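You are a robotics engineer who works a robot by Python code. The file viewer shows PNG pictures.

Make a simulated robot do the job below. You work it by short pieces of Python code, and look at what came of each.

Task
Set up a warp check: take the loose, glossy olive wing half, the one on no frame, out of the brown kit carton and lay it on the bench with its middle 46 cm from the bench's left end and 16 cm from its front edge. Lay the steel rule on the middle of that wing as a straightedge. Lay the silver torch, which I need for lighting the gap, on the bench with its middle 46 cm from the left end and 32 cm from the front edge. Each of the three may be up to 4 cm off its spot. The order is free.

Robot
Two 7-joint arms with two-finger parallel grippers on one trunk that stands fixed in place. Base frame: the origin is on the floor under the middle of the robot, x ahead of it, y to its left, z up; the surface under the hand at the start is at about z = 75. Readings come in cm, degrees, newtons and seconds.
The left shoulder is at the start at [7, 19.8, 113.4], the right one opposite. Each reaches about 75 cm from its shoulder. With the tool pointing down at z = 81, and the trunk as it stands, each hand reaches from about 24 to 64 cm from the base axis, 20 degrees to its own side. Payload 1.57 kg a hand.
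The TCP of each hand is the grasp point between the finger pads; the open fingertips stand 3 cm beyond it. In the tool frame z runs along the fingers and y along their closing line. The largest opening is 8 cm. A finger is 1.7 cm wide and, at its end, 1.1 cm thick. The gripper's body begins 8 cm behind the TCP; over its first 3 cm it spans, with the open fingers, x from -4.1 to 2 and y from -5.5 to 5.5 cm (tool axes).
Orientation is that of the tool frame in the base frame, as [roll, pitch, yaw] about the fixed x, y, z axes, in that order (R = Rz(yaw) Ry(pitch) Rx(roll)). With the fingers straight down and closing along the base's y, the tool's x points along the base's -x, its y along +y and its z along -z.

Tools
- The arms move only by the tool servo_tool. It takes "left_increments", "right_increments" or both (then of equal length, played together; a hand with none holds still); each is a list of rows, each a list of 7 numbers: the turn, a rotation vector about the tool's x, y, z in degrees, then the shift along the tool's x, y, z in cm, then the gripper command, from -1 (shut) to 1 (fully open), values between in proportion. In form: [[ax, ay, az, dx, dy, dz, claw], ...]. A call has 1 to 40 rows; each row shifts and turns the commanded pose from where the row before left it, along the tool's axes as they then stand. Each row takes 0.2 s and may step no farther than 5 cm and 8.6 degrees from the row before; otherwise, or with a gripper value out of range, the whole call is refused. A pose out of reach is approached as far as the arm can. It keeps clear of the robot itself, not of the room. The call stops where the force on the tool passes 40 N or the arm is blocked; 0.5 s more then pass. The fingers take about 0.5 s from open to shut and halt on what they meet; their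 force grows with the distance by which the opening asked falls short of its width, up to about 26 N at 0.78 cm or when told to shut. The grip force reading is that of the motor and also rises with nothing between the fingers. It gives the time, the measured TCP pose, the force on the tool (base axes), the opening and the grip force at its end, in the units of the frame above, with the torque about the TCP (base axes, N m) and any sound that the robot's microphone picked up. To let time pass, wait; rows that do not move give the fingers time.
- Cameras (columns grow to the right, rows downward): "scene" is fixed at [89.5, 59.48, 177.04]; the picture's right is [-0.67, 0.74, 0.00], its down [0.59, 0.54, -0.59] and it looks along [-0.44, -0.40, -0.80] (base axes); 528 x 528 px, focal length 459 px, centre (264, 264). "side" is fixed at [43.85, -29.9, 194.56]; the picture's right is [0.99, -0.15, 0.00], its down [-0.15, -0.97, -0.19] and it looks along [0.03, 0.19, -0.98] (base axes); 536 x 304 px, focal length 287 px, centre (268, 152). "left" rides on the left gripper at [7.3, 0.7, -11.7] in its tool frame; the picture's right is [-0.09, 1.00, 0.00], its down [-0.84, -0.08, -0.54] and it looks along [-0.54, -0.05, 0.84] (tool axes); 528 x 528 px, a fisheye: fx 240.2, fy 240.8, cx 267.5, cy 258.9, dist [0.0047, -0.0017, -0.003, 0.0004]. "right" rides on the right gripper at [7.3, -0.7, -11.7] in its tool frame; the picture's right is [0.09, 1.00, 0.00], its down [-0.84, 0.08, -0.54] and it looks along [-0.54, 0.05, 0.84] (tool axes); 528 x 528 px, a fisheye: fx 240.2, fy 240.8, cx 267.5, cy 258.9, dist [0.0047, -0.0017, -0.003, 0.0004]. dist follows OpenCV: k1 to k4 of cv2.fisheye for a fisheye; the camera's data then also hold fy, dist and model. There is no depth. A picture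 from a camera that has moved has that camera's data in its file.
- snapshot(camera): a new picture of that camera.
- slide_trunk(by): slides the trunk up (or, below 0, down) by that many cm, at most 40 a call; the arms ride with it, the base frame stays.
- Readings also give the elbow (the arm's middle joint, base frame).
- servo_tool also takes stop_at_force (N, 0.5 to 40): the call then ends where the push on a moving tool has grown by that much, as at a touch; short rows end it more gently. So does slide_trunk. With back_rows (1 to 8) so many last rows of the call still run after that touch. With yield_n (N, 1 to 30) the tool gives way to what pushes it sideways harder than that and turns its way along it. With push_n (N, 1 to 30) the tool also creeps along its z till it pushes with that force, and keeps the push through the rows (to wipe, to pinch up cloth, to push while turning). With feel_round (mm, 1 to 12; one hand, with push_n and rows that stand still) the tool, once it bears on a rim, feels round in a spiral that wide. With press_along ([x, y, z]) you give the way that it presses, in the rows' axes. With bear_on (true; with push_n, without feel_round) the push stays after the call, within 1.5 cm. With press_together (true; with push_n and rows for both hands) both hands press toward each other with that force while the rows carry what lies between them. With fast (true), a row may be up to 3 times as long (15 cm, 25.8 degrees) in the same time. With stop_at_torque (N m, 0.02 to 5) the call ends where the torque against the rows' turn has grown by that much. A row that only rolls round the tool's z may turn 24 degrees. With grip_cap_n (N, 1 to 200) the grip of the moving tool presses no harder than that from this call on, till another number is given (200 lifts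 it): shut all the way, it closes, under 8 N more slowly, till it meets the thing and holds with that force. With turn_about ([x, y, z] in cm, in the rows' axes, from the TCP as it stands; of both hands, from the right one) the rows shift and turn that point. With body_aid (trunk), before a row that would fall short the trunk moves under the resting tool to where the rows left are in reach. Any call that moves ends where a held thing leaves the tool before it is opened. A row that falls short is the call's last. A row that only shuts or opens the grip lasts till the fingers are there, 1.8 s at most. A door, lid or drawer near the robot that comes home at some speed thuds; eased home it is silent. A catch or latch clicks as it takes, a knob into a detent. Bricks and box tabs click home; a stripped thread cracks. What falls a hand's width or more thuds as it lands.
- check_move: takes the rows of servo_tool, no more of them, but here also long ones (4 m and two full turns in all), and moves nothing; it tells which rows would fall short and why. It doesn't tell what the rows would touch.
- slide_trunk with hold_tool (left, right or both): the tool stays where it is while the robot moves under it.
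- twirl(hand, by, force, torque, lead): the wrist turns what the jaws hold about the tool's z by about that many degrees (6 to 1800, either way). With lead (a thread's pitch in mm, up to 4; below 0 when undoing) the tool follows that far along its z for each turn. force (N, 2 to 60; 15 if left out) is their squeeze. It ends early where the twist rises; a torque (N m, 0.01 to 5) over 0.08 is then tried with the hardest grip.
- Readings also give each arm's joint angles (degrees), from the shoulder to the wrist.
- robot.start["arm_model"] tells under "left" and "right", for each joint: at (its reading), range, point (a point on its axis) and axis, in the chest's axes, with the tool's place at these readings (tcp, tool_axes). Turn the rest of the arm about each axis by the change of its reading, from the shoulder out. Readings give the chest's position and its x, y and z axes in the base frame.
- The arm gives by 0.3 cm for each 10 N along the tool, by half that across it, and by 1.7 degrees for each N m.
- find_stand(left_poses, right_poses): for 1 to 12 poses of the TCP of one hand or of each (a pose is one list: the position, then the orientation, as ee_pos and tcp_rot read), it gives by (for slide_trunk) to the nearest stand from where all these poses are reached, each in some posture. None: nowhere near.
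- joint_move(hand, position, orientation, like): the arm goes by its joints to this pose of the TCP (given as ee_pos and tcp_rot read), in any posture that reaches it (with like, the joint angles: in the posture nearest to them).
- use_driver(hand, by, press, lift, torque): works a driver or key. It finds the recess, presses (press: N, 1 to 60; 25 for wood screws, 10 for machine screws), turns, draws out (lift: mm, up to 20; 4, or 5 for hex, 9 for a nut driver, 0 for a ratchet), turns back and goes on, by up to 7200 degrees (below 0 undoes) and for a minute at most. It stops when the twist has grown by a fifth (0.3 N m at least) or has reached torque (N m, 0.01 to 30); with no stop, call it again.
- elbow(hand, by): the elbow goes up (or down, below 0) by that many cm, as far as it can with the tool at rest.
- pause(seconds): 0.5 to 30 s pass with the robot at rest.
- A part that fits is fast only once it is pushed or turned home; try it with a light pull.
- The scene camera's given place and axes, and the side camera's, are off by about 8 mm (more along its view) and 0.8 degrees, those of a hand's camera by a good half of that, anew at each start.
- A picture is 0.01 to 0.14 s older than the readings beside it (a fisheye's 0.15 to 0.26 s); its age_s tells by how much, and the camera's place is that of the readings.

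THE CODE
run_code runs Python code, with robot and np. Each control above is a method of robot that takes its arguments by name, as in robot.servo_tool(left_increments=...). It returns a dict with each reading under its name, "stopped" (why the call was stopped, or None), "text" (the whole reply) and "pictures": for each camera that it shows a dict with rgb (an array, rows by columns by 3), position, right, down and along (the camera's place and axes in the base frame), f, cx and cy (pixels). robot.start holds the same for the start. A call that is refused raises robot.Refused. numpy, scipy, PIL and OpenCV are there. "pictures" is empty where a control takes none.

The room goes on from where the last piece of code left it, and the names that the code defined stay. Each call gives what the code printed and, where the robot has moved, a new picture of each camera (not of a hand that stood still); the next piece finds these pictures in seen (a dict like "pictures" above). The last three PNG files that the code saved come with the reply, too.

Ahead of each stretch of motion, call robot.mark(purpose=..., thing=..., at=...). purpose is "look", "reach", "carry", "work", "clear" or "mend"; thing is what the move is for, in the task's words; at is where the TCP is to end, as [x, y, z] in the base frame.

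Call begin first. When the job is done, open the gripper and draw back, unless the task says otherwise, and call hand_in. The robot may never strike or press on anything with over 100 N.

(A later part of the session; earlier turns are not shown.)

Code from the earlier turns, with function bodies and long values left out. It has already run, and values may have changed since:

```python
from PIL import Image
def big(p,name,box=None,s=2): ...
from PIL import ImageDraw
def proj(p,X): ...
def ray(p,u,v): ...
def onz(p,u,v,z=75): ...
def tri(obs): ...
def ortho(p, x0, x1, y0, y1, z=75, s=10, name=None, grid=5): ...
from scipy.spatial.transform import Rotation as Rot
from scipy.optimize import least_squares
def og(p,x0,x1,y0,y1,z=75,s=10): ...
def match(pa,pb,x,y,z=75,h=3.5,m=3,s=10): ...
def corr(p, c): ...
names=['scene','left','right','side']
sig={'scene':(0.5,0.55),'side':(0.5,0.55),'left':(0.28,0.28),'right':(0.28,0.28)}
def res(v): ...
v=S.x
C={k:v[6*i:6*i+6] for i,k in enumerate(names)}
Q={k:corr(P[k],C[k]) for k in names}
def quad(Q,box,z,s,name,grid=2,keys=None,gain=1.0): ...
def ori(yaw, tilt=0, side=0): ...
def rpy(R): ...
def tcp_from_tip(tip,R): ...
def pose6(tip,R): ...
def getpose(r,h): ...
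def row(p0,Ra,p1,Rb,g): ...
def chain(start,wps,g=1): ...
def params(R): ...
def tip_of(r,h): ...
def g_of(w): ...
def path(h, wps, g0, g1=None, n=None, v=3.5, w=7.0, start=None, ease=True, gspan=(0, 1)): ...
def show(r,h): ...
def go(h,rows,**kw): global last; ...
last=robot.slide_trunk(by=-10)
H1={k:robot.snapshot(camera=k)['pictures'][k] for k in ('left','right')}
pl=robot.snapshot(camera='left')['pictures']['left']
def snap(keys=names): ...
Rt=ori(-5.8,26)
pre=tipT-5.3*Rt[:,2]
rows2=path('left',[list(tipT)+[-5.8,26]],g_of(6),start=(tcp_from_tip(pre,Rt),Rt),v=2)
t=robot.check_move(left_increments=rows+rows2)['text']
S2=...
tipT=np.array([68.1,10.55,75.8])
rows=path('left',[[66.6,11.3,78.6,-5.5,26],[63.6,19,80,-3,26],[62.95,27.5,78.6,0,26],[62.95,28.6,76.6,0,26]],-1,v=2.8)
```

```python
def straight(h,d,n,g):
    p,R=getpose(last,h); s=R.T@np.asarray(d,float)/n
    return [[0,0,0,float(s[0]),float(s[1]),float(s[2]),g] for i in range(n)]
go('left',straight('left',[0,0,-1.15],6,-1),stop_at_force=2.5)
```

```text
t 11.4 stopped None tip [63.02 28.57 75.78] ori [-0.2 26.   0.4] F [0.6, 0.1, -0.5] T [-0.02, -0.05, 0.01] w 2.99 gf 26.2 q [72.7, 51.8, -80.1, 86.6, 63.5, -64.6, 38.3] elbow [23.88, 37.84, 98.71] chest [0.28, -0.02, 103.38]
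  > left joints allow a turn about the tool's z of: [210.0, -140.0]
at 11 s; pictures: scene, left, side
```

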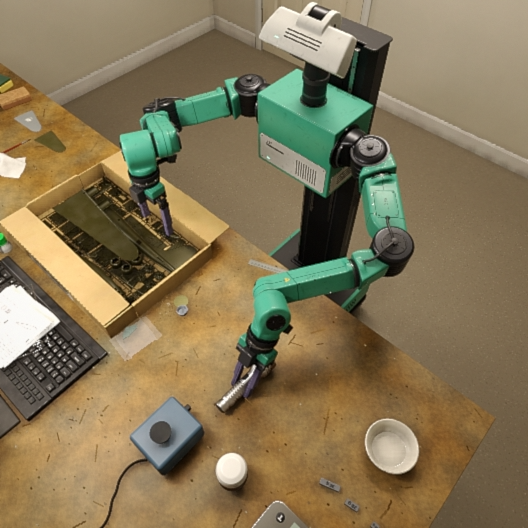

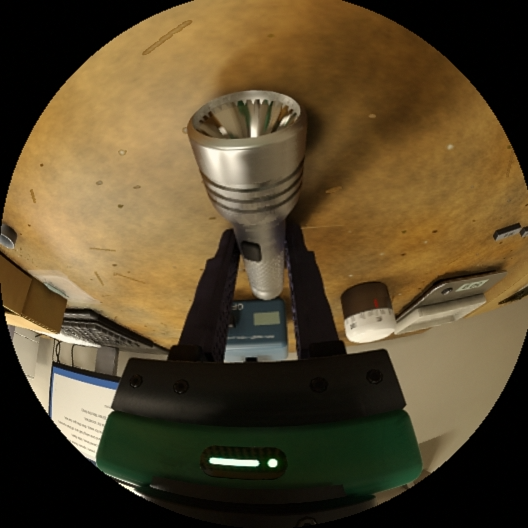

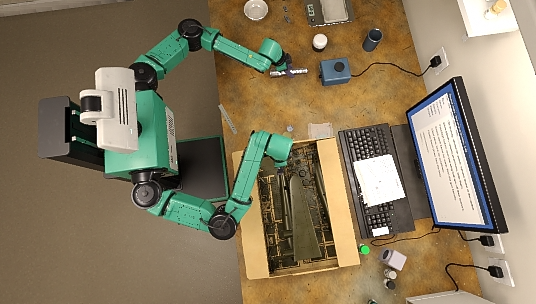

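```python
park=[38,42,92,-40,0]
robot.mark(purpose='clear',thing='silver torch',at=[float(a) for a in tcp_from_tip(park[:3],ori(*park[3:]))])
rows=[[0,0,0,0,0,0,g_of(3.5)],[0,0,0,0,0,0,g_of(5.5)]]+path('left',[[61.8,28.6,80.5,0,26],[57,30,86,-6,20],park],g_of(5.5))
t=robot.check_move(left_increments=rows)['text']; print(len(rows),t)
if 'every row' in t:
    go('left',rows)
    S3=snap(); quad(S3,(26,78,-2,80),76.7,8.5,'b.png',grid=5)
```

```text
15 every row is in reach
t 15.5 stopped None tip [37.95 42.27 91.94] ori [-40.2   0.2   0. ] F [0.6, 0.1, 0.0] T [0.0, -0.02, 0.02] w 5.49 gf 0.0 q [86.0, 88.3, -61.5, 110.1, 98.6, -112.7, -16.7] elbow [10.46, 44.74, 104.41] chest [0.23, 0.09, 103.37]
  > left joints allow a turn about the tool's z of: [150.0, -180.0]
at 16 s; pictures: scene, left, side, b.png
```

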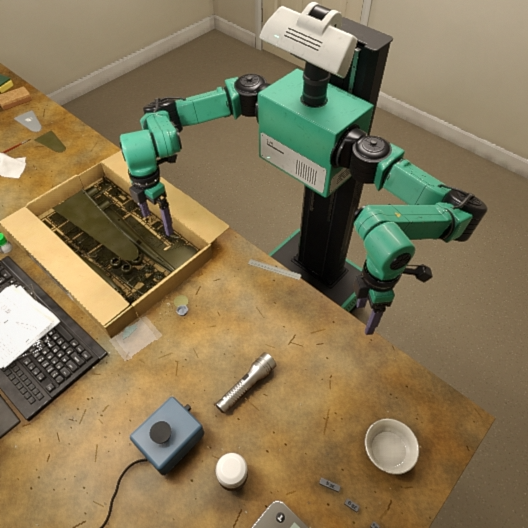

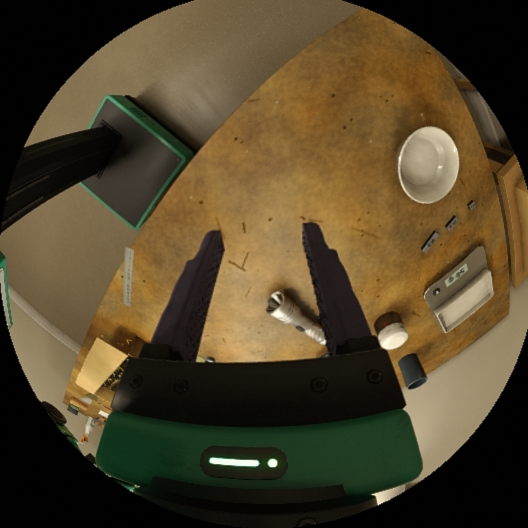

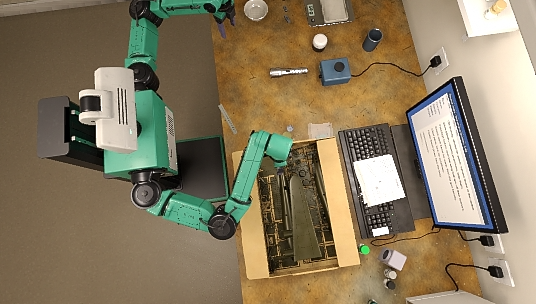

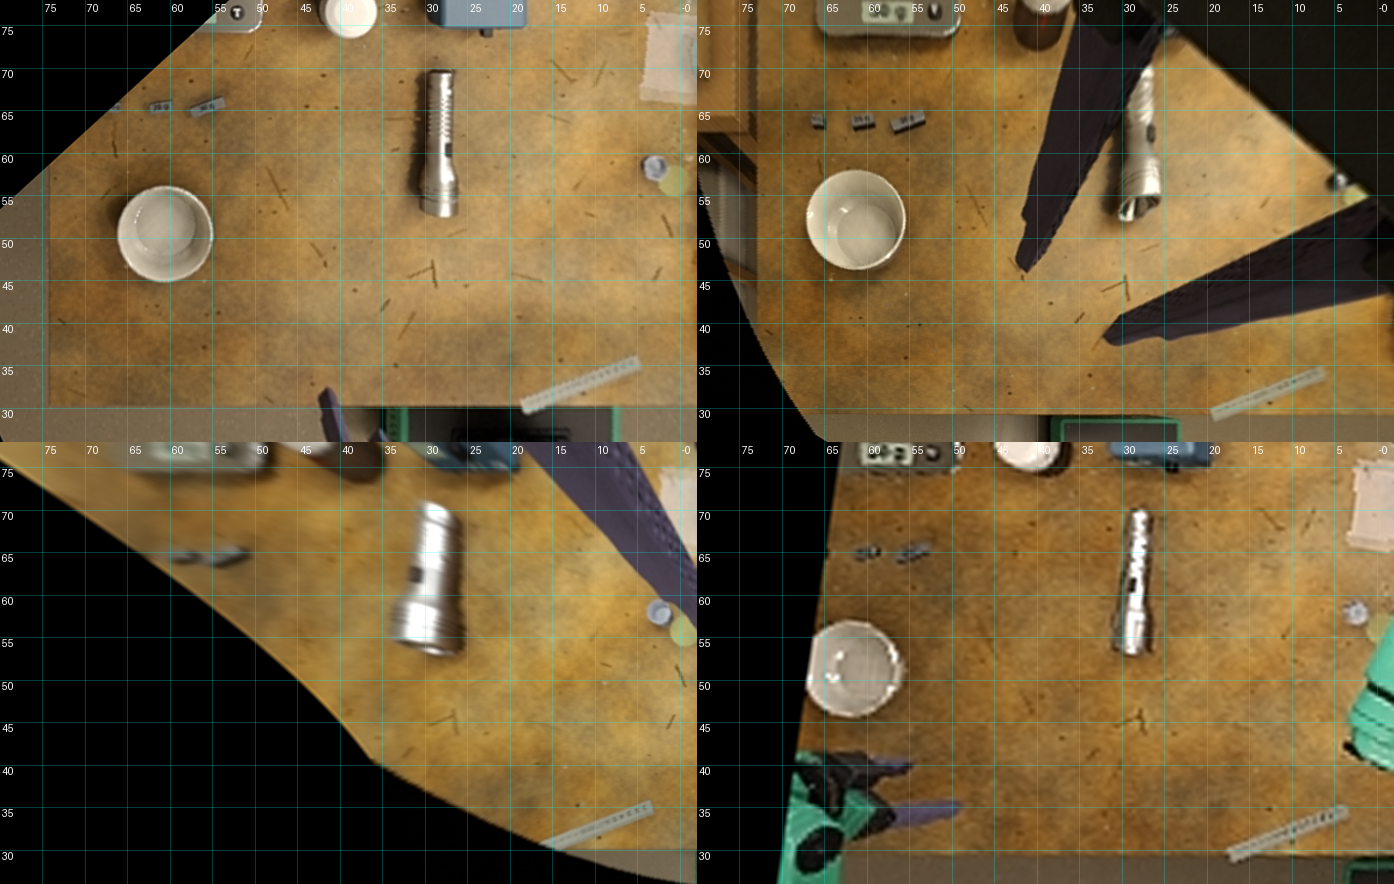

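```python
for t in (0,5,8,10,12,15,18):
    w=[([56.5,-28.5,88],ori(-90,t)),([56.5,-28.5,78],ori(-90,t)),([56,-28,88],ori(-90,t)),([52,-5,89],ori(0,t)),([45,19,84],ori(85,t)),([44.7,21.8,79],ori(90,t)),([44.7,21.8,75.1],ori(90,t))]
    r=robot.check_move(right_increments=chain(getpose(last,'right'),w))
    print(t,r['text'])
big(S3['right'],'a.png',box=(20,150,320,310),s=4.6)
quad({'a':Q['right'],'b':S3['right'],'c':S3['scene'],'d':S3['side']},(44,68,-56,-12),78.6,16,'b.png',keys=list('abcd'),gain=1.7)
```

```text
0 right hand would fall short: row 5, 6, 7 (row 5: joint 2 at its end (1 is at the shoulder); short by 1.7 cm and 6.0 degrees; no clear posture reaches the last pose from here; it does with the tool turned by [11.0, -11.0, 0.0] degrees about the base axes; with body_aid the robot looks for a place from which the rows are in reach)
5 right hand would fall short: row 6, 7 (row 6: joint 2 at its end (1 is at the shoulder); short by 3.6 cm and 3.0 degrees; no clear posture reaches the last pose from here; it does with the tool turned by [0.0, -15.0, -1.0] degrees about the base axes; with body_aid the robot looks for a place from which the rows are in reach)
8 right hand would fall short: row 6, 7 (row 6: joint 2 at its end (1 is at the shoulder); short by 0.6 cm and 1.0 degrees; no clear posture reaches the last pose from here; it does with the tool turned by [0.0, -15.0, -2.0] degrees about the base axes; with body_aid the robot looks for a place from which the rows are in reach)
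10 every row is in reach
12 every row is in reach
15 every row is in reach
18 every row is in reach
at 16 s; pictures: scene, side, a.png, b.png
```

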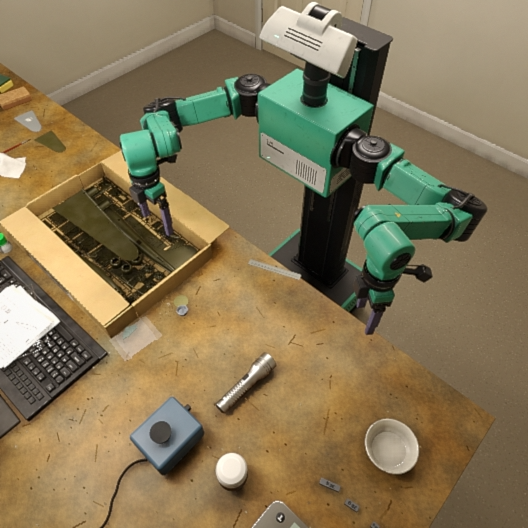

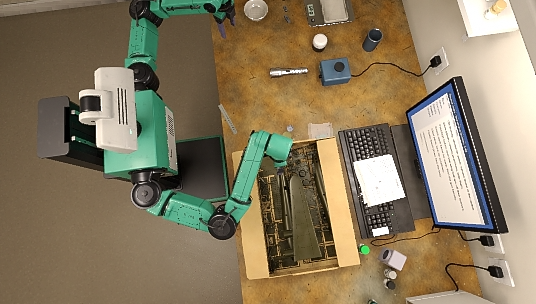

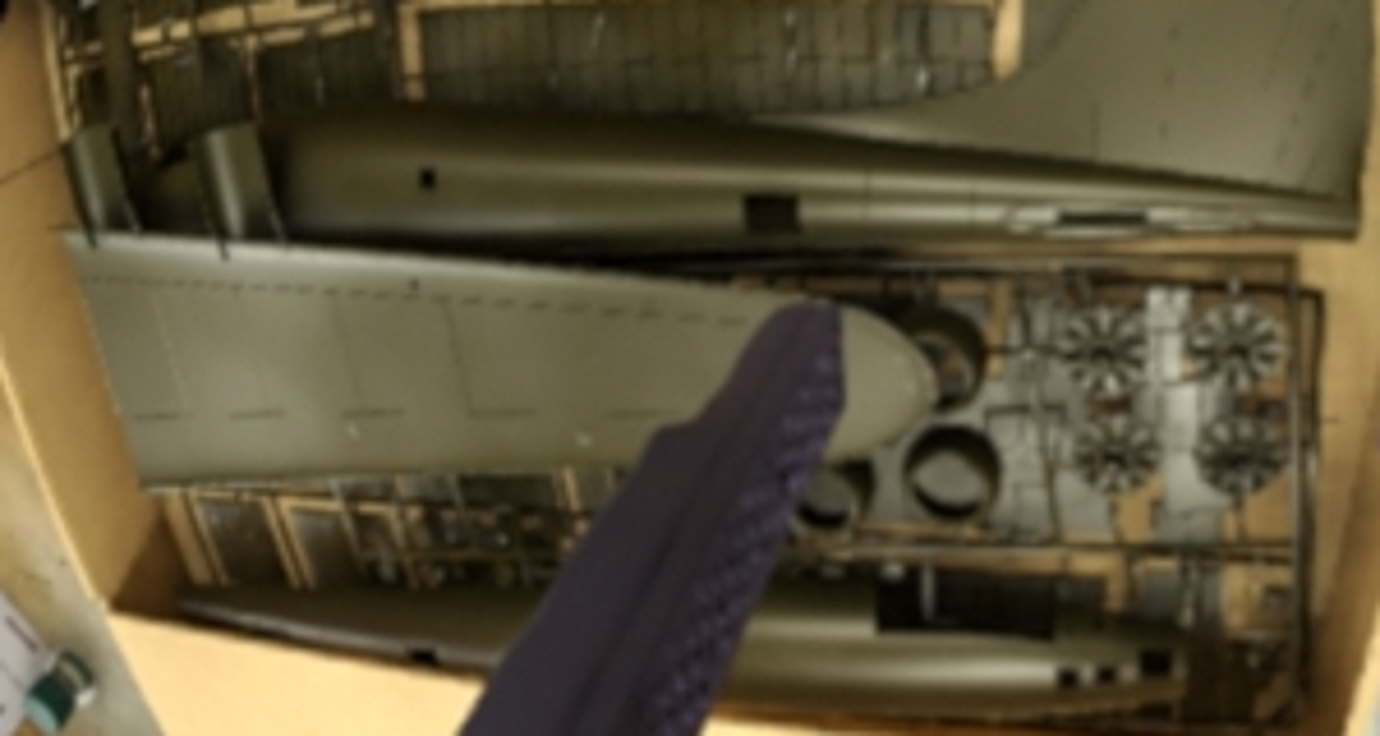

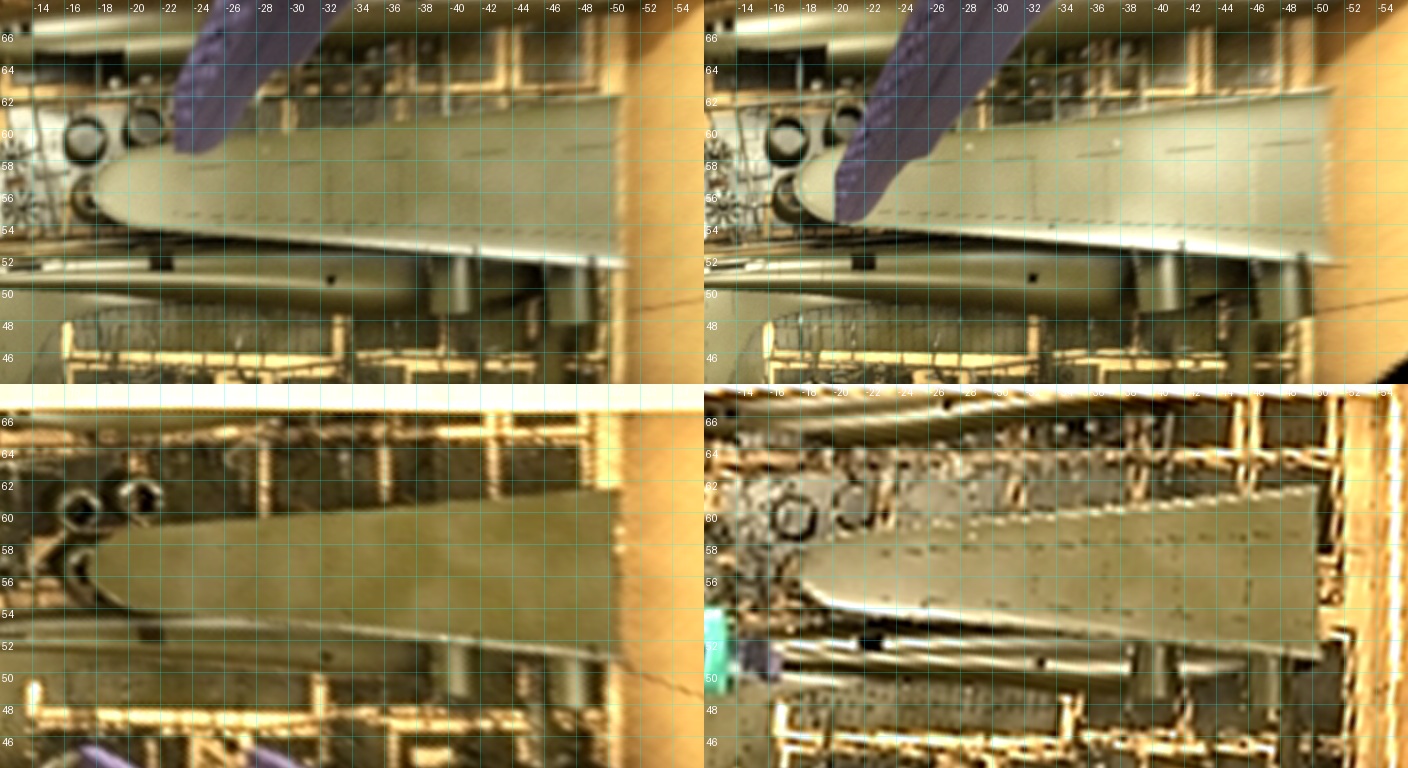

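```python
Rw=ori(-90,12); tipW=np.array([56.55,-28.8,78.0])
robot.mark(purpose='reach',thing='loose olive wing half',at=[float(a) for a in tcp_from_tip(tipW,Rw)])
pre=tipW-4.0*Rw[:,2]
rows=path('right',[[55.5,-24.5,86.5,-72,9],list(pre)+[-90,12]],1,w=8)
t=robot.check_move(right_increments=rows)['text']; print(len(rows),t)
if 'every row' in t:
    go('right',rows)
    S4=snap(['right','scene','side'])
    big(S4['right'],'a.png',box=(110,60,420,370),s=4)
    quad({'a':Q['right'],'b':S4['right'],'c':S4['scene'],'d':S4['side']},(46,66,-42,-14),78.8,25,'b.png',keys=list('abcd'),gain=1.5)
```

```text
14 every row is in reach
t 19.4 stopped None tip [ 56.47 -28.24  82.11] ori [-89.9  11.9   0.3] F [0.0, 0.5, 0.1] T [-0.02, -0.02, 0.0] w 7.98 gf 0.0 q [88.3, 38.7, -84.9, 75.2, 77.7, -100.1, 125.0] elbow [28.12, -33.24, 102.79] chest [0.24, 0.06, 103.36]
  > right joints allow a turn about the tool's z of: [50.0, -290.0]
at 19 s; pictures: scene, right, side, a.png, b.png
```

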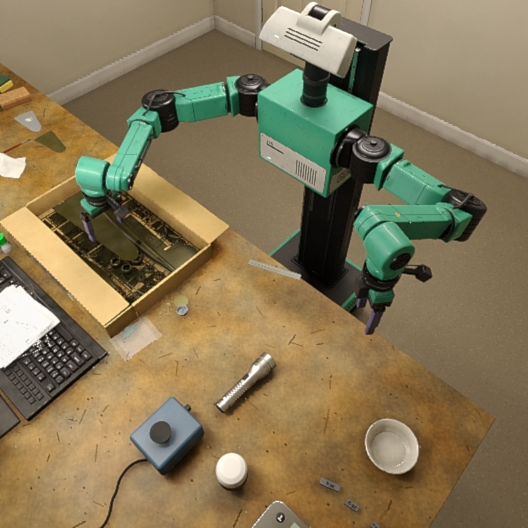

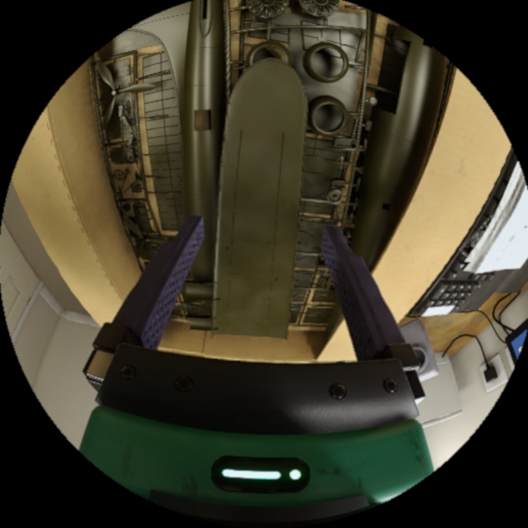

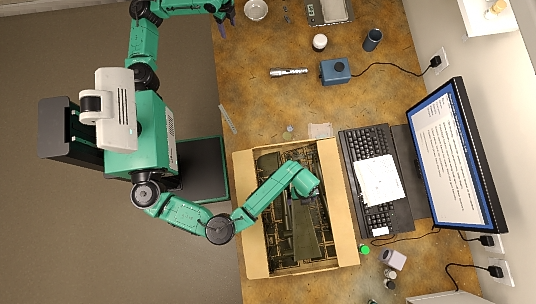

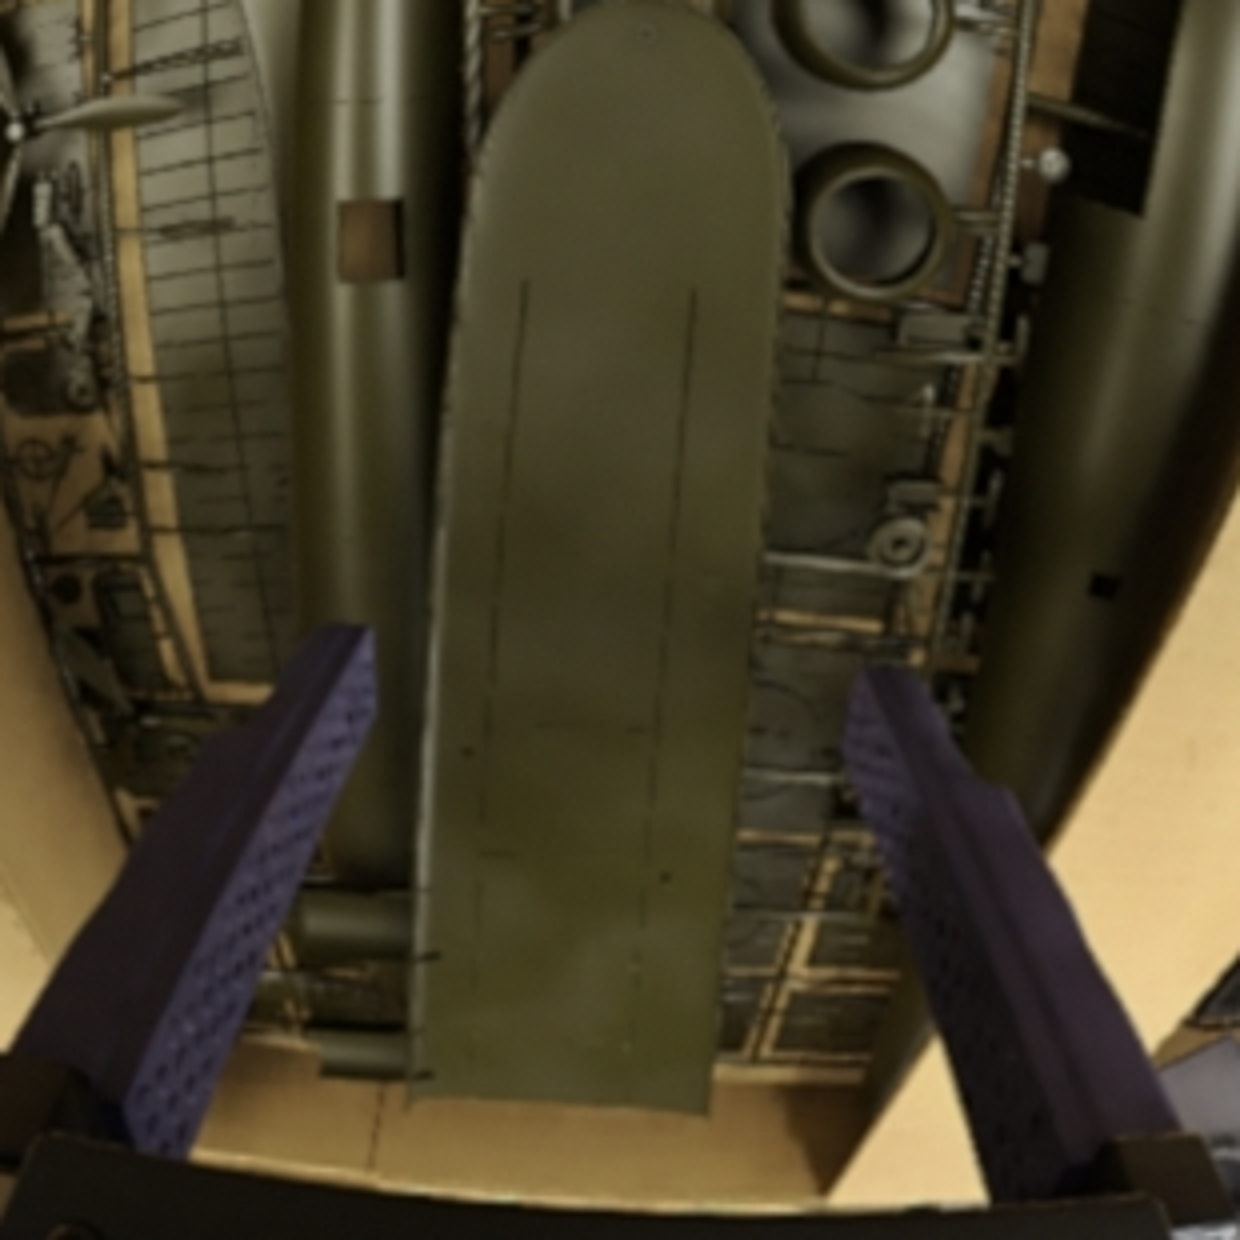

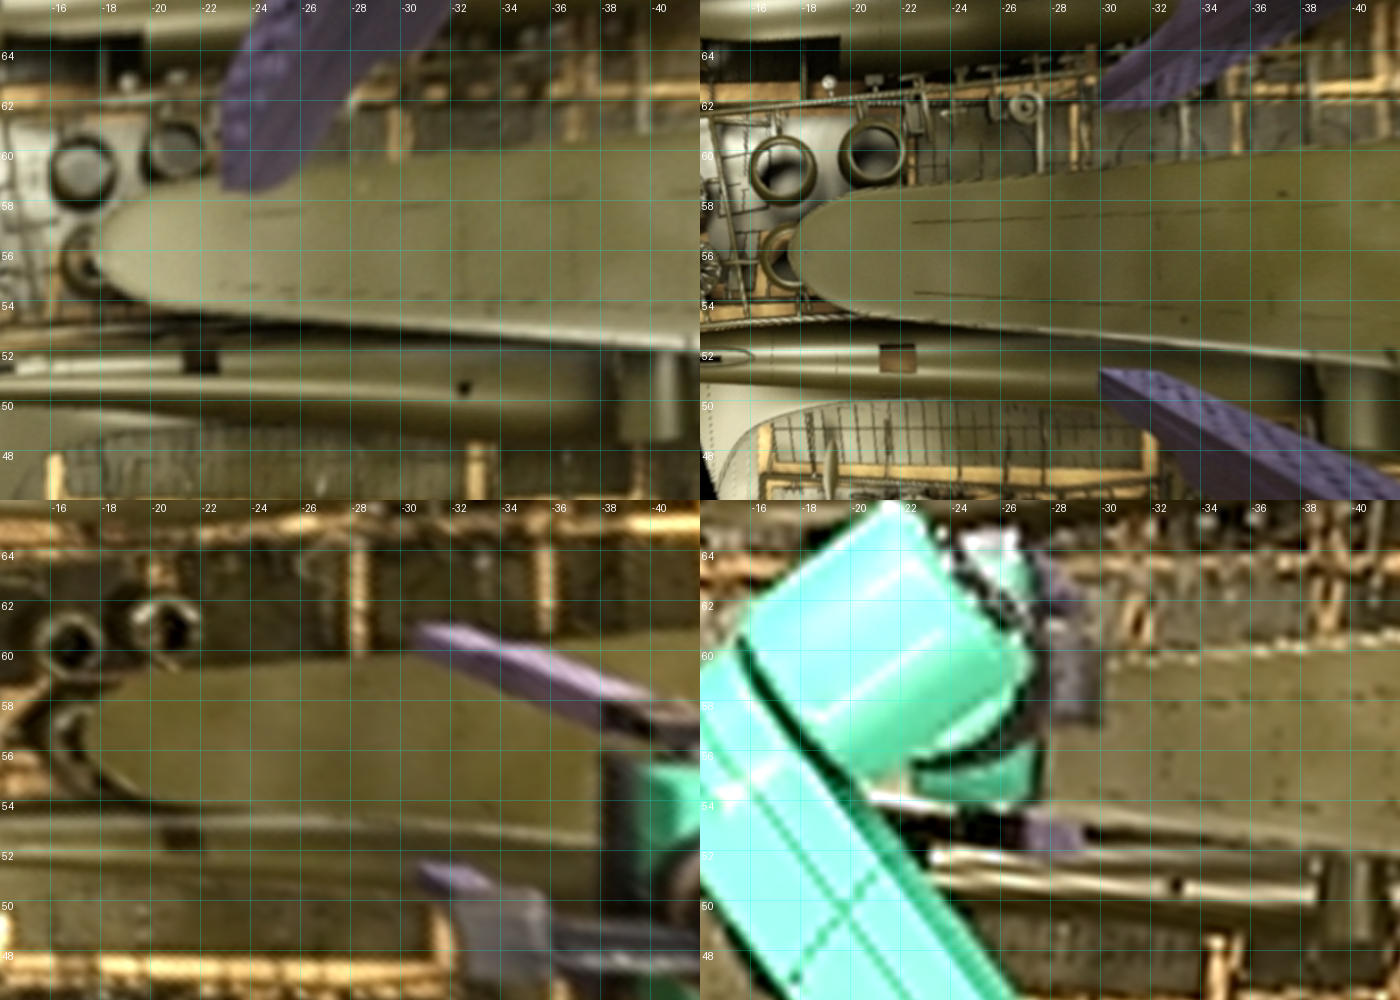

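```python
rawR=robot.snapshot(camera='right')['pictures']['right']
p,R=getpose(last,'right')
for nm,cam in (('raw',rawR),('cor',S4['right'])):
    print(nm,[proj(cam,p+R@np.array([sx*0.85,sy*4,3])) for sy in (-1,1) for sx in (1,-1)])
def crop(p,X,r=22,s=10,gain=1.6):
    u,v=proj(p,X); u0,v0=int(u)-r,int(v)-r
    im=Image.fromarray(np.clip(np.asarray(p['rgb'])*gain,0,255).astype(np.uint8)).crop((u0,v0,u0+2*r,v0+2*r)).resize((2*r*s,2*r*s),Image.BICUBIC)
    ImageDraw.Draw(im).text((3,3),'%d,%d'%(u0,v0),fill=(0,255,255)); return im
def sheet(ims,nc,name):
    w,h=ims[0].size; W=Image.new('RGB',(w*nc,h*((len(ims)+nc-1)//nc)))
    for i,im in enumerate(ims): W.paste(im,((i%nc)*w,(i//nc)*h))
    W.save(name)
sheet([crop(rawR,p+R@np.array([0,sy*4,3]),r=25,s=12) for sy in (-1,1)],2,'a.png')
views={'r0':Q['right'],'r1':S3['right'],'r2':S4['right'],'l0':Q['left'],'sc':S3['scene'],'si':S3['side']}
for z,nm in ((78.0,'b.png'),(78.6,'c.png')):
    sheet([ortho(dict(v,rgb=np.clip(np.asarray(v['rgb'])*1.7,0,255)),47,63,-44,-15,z=z,s=24,grid=2) for v in views.values()],2,nm)
```

```text
raw [array([209.55, 217.69]), array([210.07, 239.71]), array([326.03, 227.6 ]), array([321.18, 248.71])]
cor [array([207.16, 213.22]), array([207.93, 235.73]), array([325.9 , 222.69]), array([321.15, 244.4 ])]
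at 19 s; pictures: a.png, b.png, c.png
```

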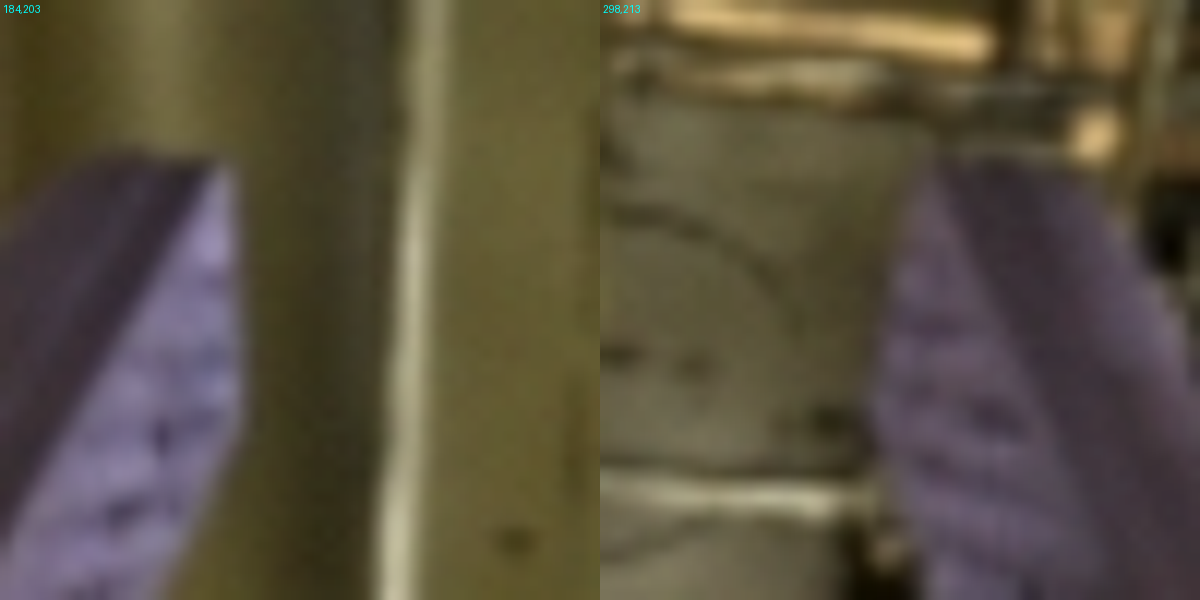

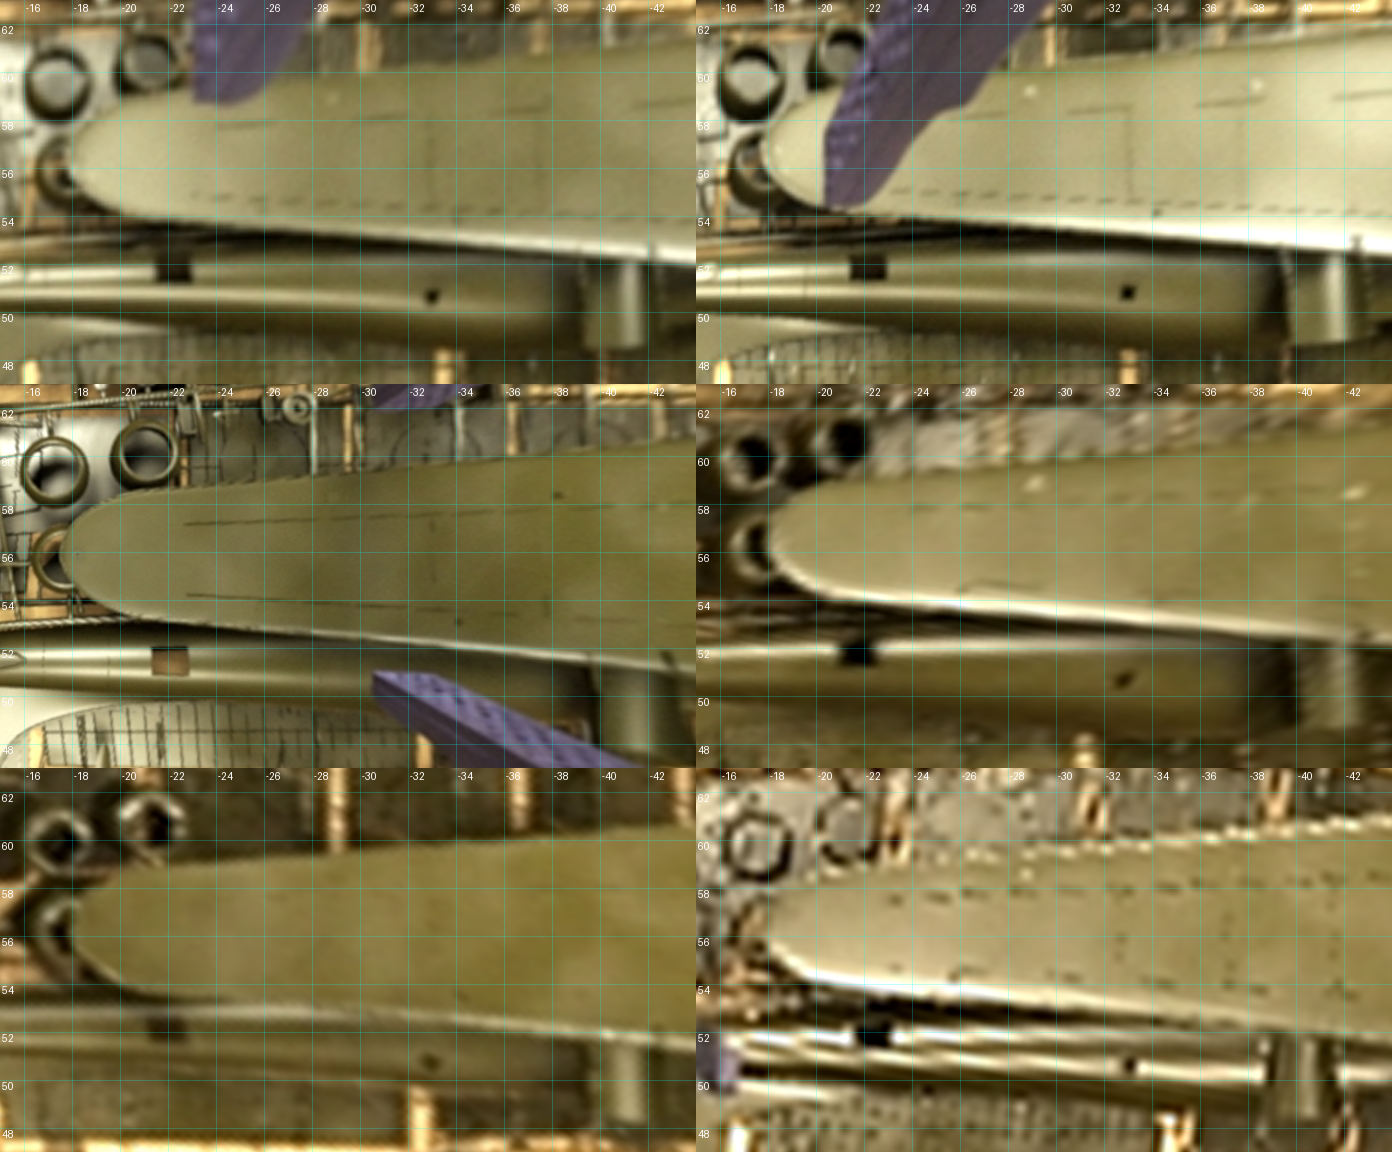

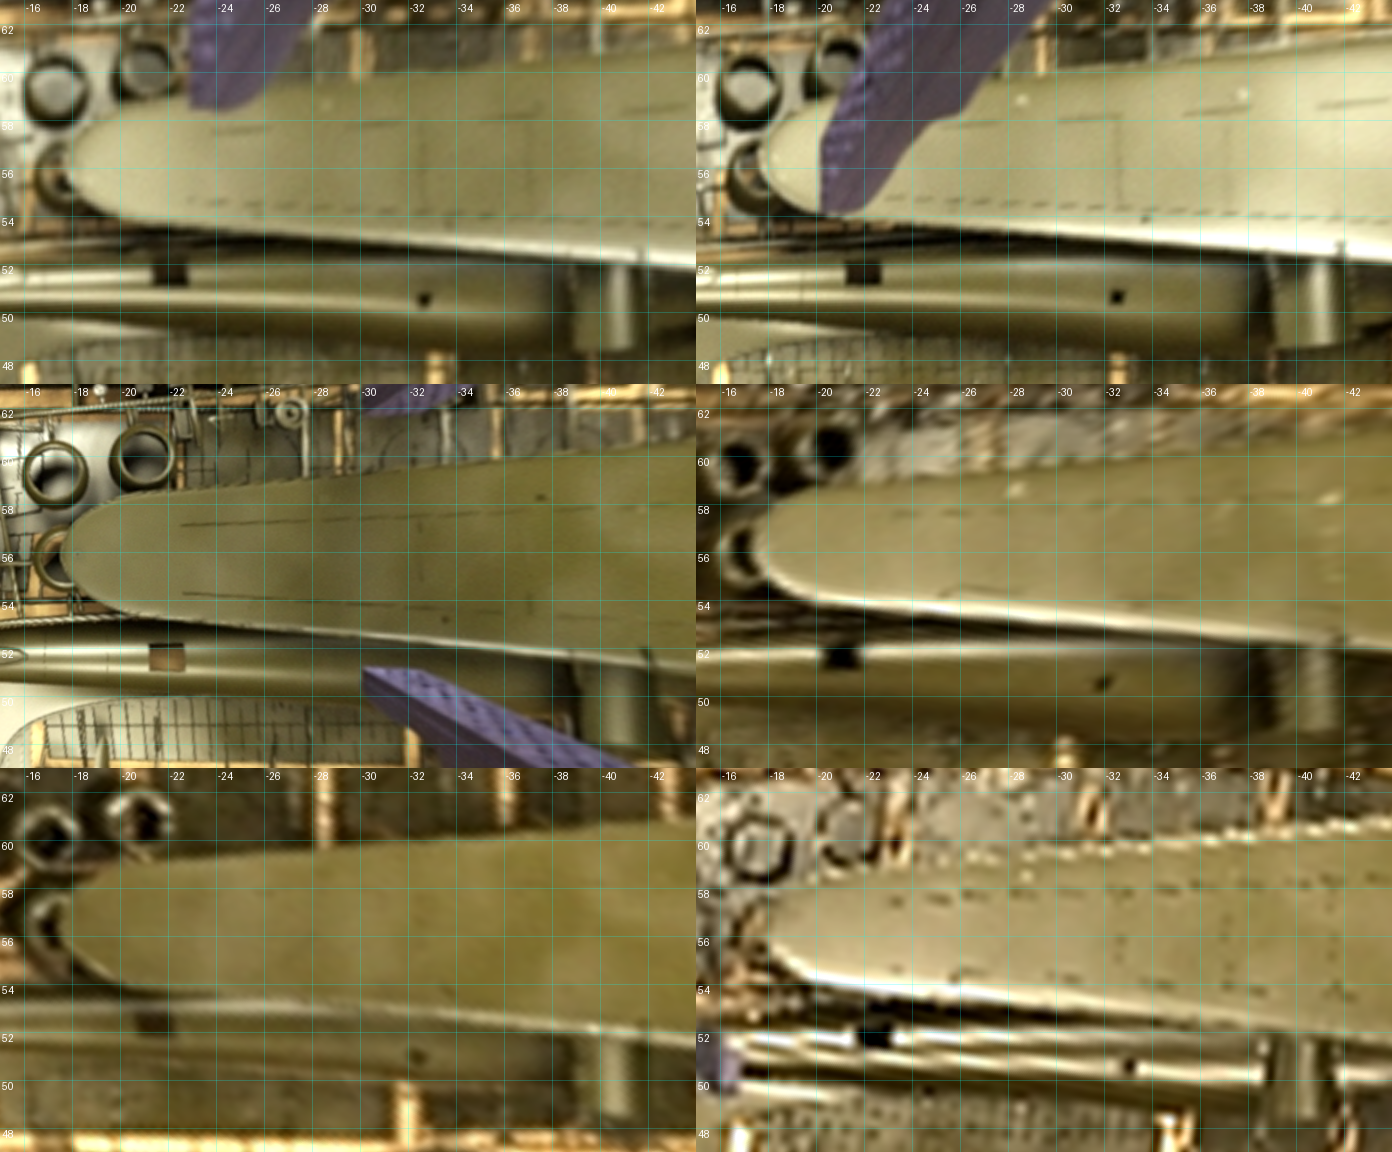

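```python
def uncorr(p,c):
    q=dict(p); B=np.array([p['right'],p['down'],p['along']],float).T
    A=B@Rot.from_rotvec(np.radians(c[:3])).as_matrix().T
    q['right'],q['down'],q['along']=A.T; q['position']=np.asarray(p['position'])-A@np.asarray(c[3:6]); return q
views.update({'l1':corr(H1['left'],C['left']),'l2':corr(pl,C['left']),'l3':S2['left'],'l4':S3['left']})
cam_of={k:{'r':'right','l':'left'}.get(k[0]) or {'sc':'scene','si':'side'}[k] for k in views}
RAW={k:uncorr(v,C[cam_of[k]]) for k,v in views.items()}
man={'win':{'r0':(174,269),'r1':(172,267),'r2':(170,276),'l0':(161,269),'sc':(167,262),'si':(179,267)},
'hole':{'r0':(432,297),'r1':(432,292),'l0':(428,296),'sc':(430,294),'si':(434,297)},
'ring1':{'r0':(57,83),'r1':(54,82),'r2':(53,87),'l0':(56,73),'sc':(59,79),'si':(63,80)},
'ring2':{'r0':(153,62),'r2':(144,69),'l0':(147,56),'sc':(152,56),'si':(155,62)},
'spotLE':{'r1':(460,212),'r2':(459,238),'sc':(462,228)},
'spotTE':{'r1':(561,86),'r2':(558,111)},
'spotTE2':{'r0':(331,98),'r1':(334,91),'l0':(338,99),'si':(331,106)},
'fence':{'r0':(652,246),'r1':(660,238),'r2':(665,268),'l0':(667,245)},
'tip':{'r0':(74,165),'r1':(70,160),'r2':(60,174),'l0':(75,162),'sc':(77,162),'si':(72,166)}}
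free={n:{k:proj(views[k],[63-b/24,-15-a/24,78]) for k,(a,b) in t.items()} for n,t in man.items()}
T2=[]
for x in range(35,80,6):
    for y in range(2,72,6):
        t={'sc':proj(views['sc'],[x,y,75])}
        for k in views:
            if k in('sc','r2'): continue
            uv=proj(views[k],[x,y,75])
            if k!='si' and np.hypot(*(uv-[267,259]))>245: continue
            mx,dx,dy=match(views['sc'],views[k],x,y,h=3,m=1.5,s=16)
            if mx>0.87 and np.hypot(dx,dy)<1.0: t[k]=proj(views[k],[x+dx,y+dy,75])
        if len(t)>2: T2.append(t)
print(len(T2))
pR,RR=getpose(last,'right')
def tri0(obs):
    A=np.zeros((3,3));b=np.zeros(3);rs=[]
    for p,u,v in obs:
        o,d=ray(p,u,v);M=np.eye(3)-np.outer(d,d);A+=M;b+=M@o;rs.append((o,M))
    X=np.linalg.solve(A,b); return X,np.concatenate([M@(X-o) for o,M in rs])
def res2(v):
    Cc={k:v[6*i:6*i+6] for i,k in enumerate(names)}; V={k:corr(RAW[k],Cc[cam_of[k]]) for k in RAW}; z=v[24]; r=[]
    for t in T2:
        X=np.array([onz(V[k],*uv,z)[:2] for k,uv in t.items()]); r+=list((X-X.mean(0)).ravel()/0.2)
    for t in free.values(): r+=list(tri0([(V[k],*uv) for k,uv in t.items()])[1]/0.15)
    for sx,m in ((1,(264.35,221.4)),(-1,(262.55,242.3))):
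        mid=np.mean([proj(V['r2'],pR+RR@np.array([sx*0.85,sy*4.15,3])) for sy in(-1,1)],0); r+=list((mid-m)/[0.5,1.5])
    for i,k in enumerate(names): r+=list(v[6*i:6*i+3]/sig[k][0])+list(v[6*i+3:6*i+6]/sig[k][1])
    r.append((z-75)/0.2); return np.array(r)
S=least_squares(res2,v,loss='soft_l1'); v2=S.x; print(v2[:24].reshape(4,6),v2[24],np.sqrt(np.mean(S.fun**2)))
C={k:v2[6*i:6*i+6] for i,k in enumerate(names)}; V={k:corr(RAW[k],C[cam_of[k]]) for k in RAW}
for n,t in free.items(): print(n,tri([(V[k],*uv) for k,uv in t.items()]))
sheet([ortho(dict(V[k],rgb=np.clip(np.asarray(V[k]['rgb'])*1.7,0,255)),47,63,-44,-15,z=78.5,s=24,grid=2) for k in ('r0','r1','r2','l0','sc','si')],2,'a.png')
```

```text
48
[[ 0.4   0.13 -0.08  0.09 -0.59  0.26]
 [-0.26  0.   -0.11  0.34 -0.23 -0.3 ]
 [-0.09 -0.1   0.28  0.27  0.04  0.48]
 [ 0.6  -0.18 -0.29 -0.12  0.07 -0.05]] 75.07911887400161 0.3885992278694202
win (array([ 51.7 , -22.01,  77.59]), [0.05, 0.09, 0.1, 0.03, 0.07, 0.07])
hole (array([ 50.49, -32.61,  77.97]), [0.07, 0.14, 0.07, 0.05, 0.04])
ring1 (array([ 59.49, -17.13,  77.88]), [0.18, 0.16, 0.01, 0.29, 0.08, 0.09])
ring2 (array([ 60.33, -21.02,  77.85]), [0.16, 0.14, 0.19, 0.08, 0.04])
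spotLE (array([ 53.51, -33.01,  78.88]), [0.02, 0.07, 0.05])
spotTE (array([ 58.4, -36.8,  79. ]), [0.08, 0.08])
spotTE2 (array([ 58.47, -28.28,  78.44]), [0.07, 0.13, 0.0, 0.12])
fence (array([ 52.32, -40.8 ,  79.03]), [0.09, 0.13, 0.05, 0.07])
tip (array([ 55.93, -17.64,  78.21]), [0.21, 0.02, 0.19, 0.04, 0.16, 0.02])
at 19 s; pictures: a.png
```

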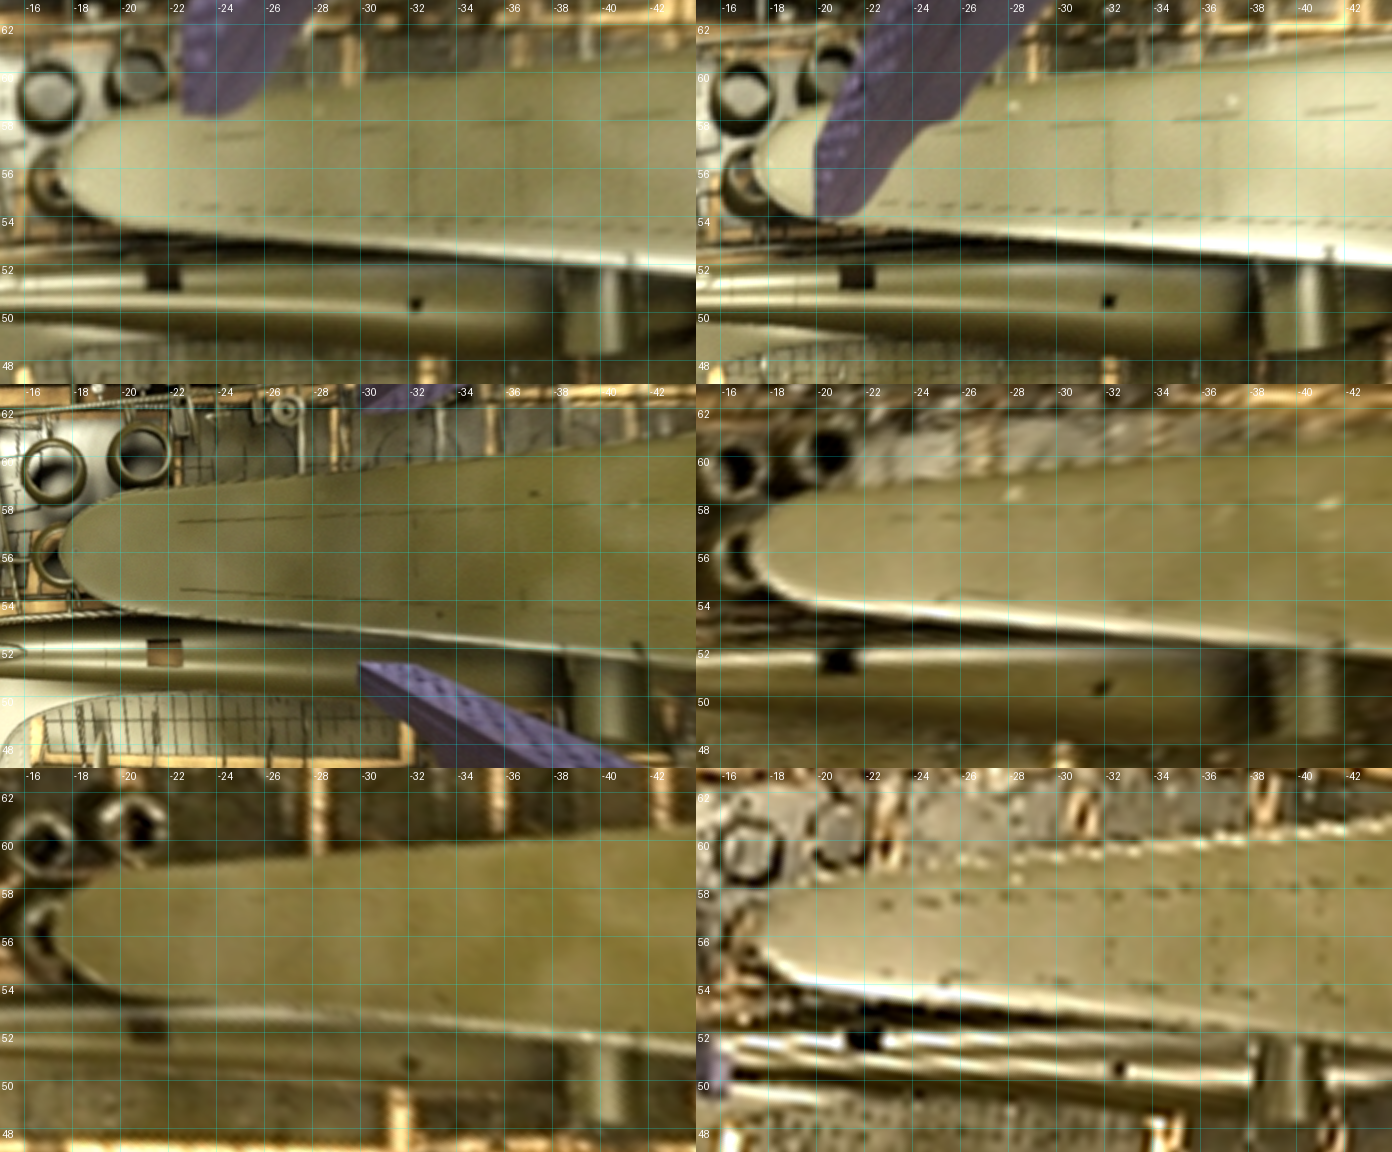

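```python
Rw=ori(-90,12,-3); tipW=np.array([56.5,-27.9,77.6])
robot.mark(purpose='reach',thing='loose olive wing half',at=[float(a) for a in tcp_from_tip(tipW,Rw)])
mid=[56.5,-27.9,78.5]
rows=path('right',[mid+[-90,12,-3]],1,n=4,ease=False)+path('right',[list(tipW)+[-90,12,-3]],1,n=6,ease=False,start=(tcp_from_tip(mid,Rw),Rw))+[[0,0,0,0,0,0,1]]*2
go('right',rows,stop_at_force=2.0)
S5=snap(['right','scene','side'])
big(dict(rgb=np.clip(np.asarray(S5['right']['rgb'])*1.6,0,255)),'a.png',box=(150,130,380,330),s=5.5)
```

```text
t 22.6 stopped None tip [ 56.47 -27.97  77.65] ori [-90.2  12.2  -3.3] F [0.8, -0.2, 2.0] T [-0.04, 0.08, 0.03] w 7.97 gf 0.0 q [84.0, 34.1, -86.2, 67.6, 76.8, -97.9, 123.5] elbow [29.14, -31.71, 101.32] chest [0.23, 0.07, 103.36]
  > right joints allow a turn about the tool's z of: [50.0, -290.0]
at 23 s; pictures: scene, right, side, a.png
```

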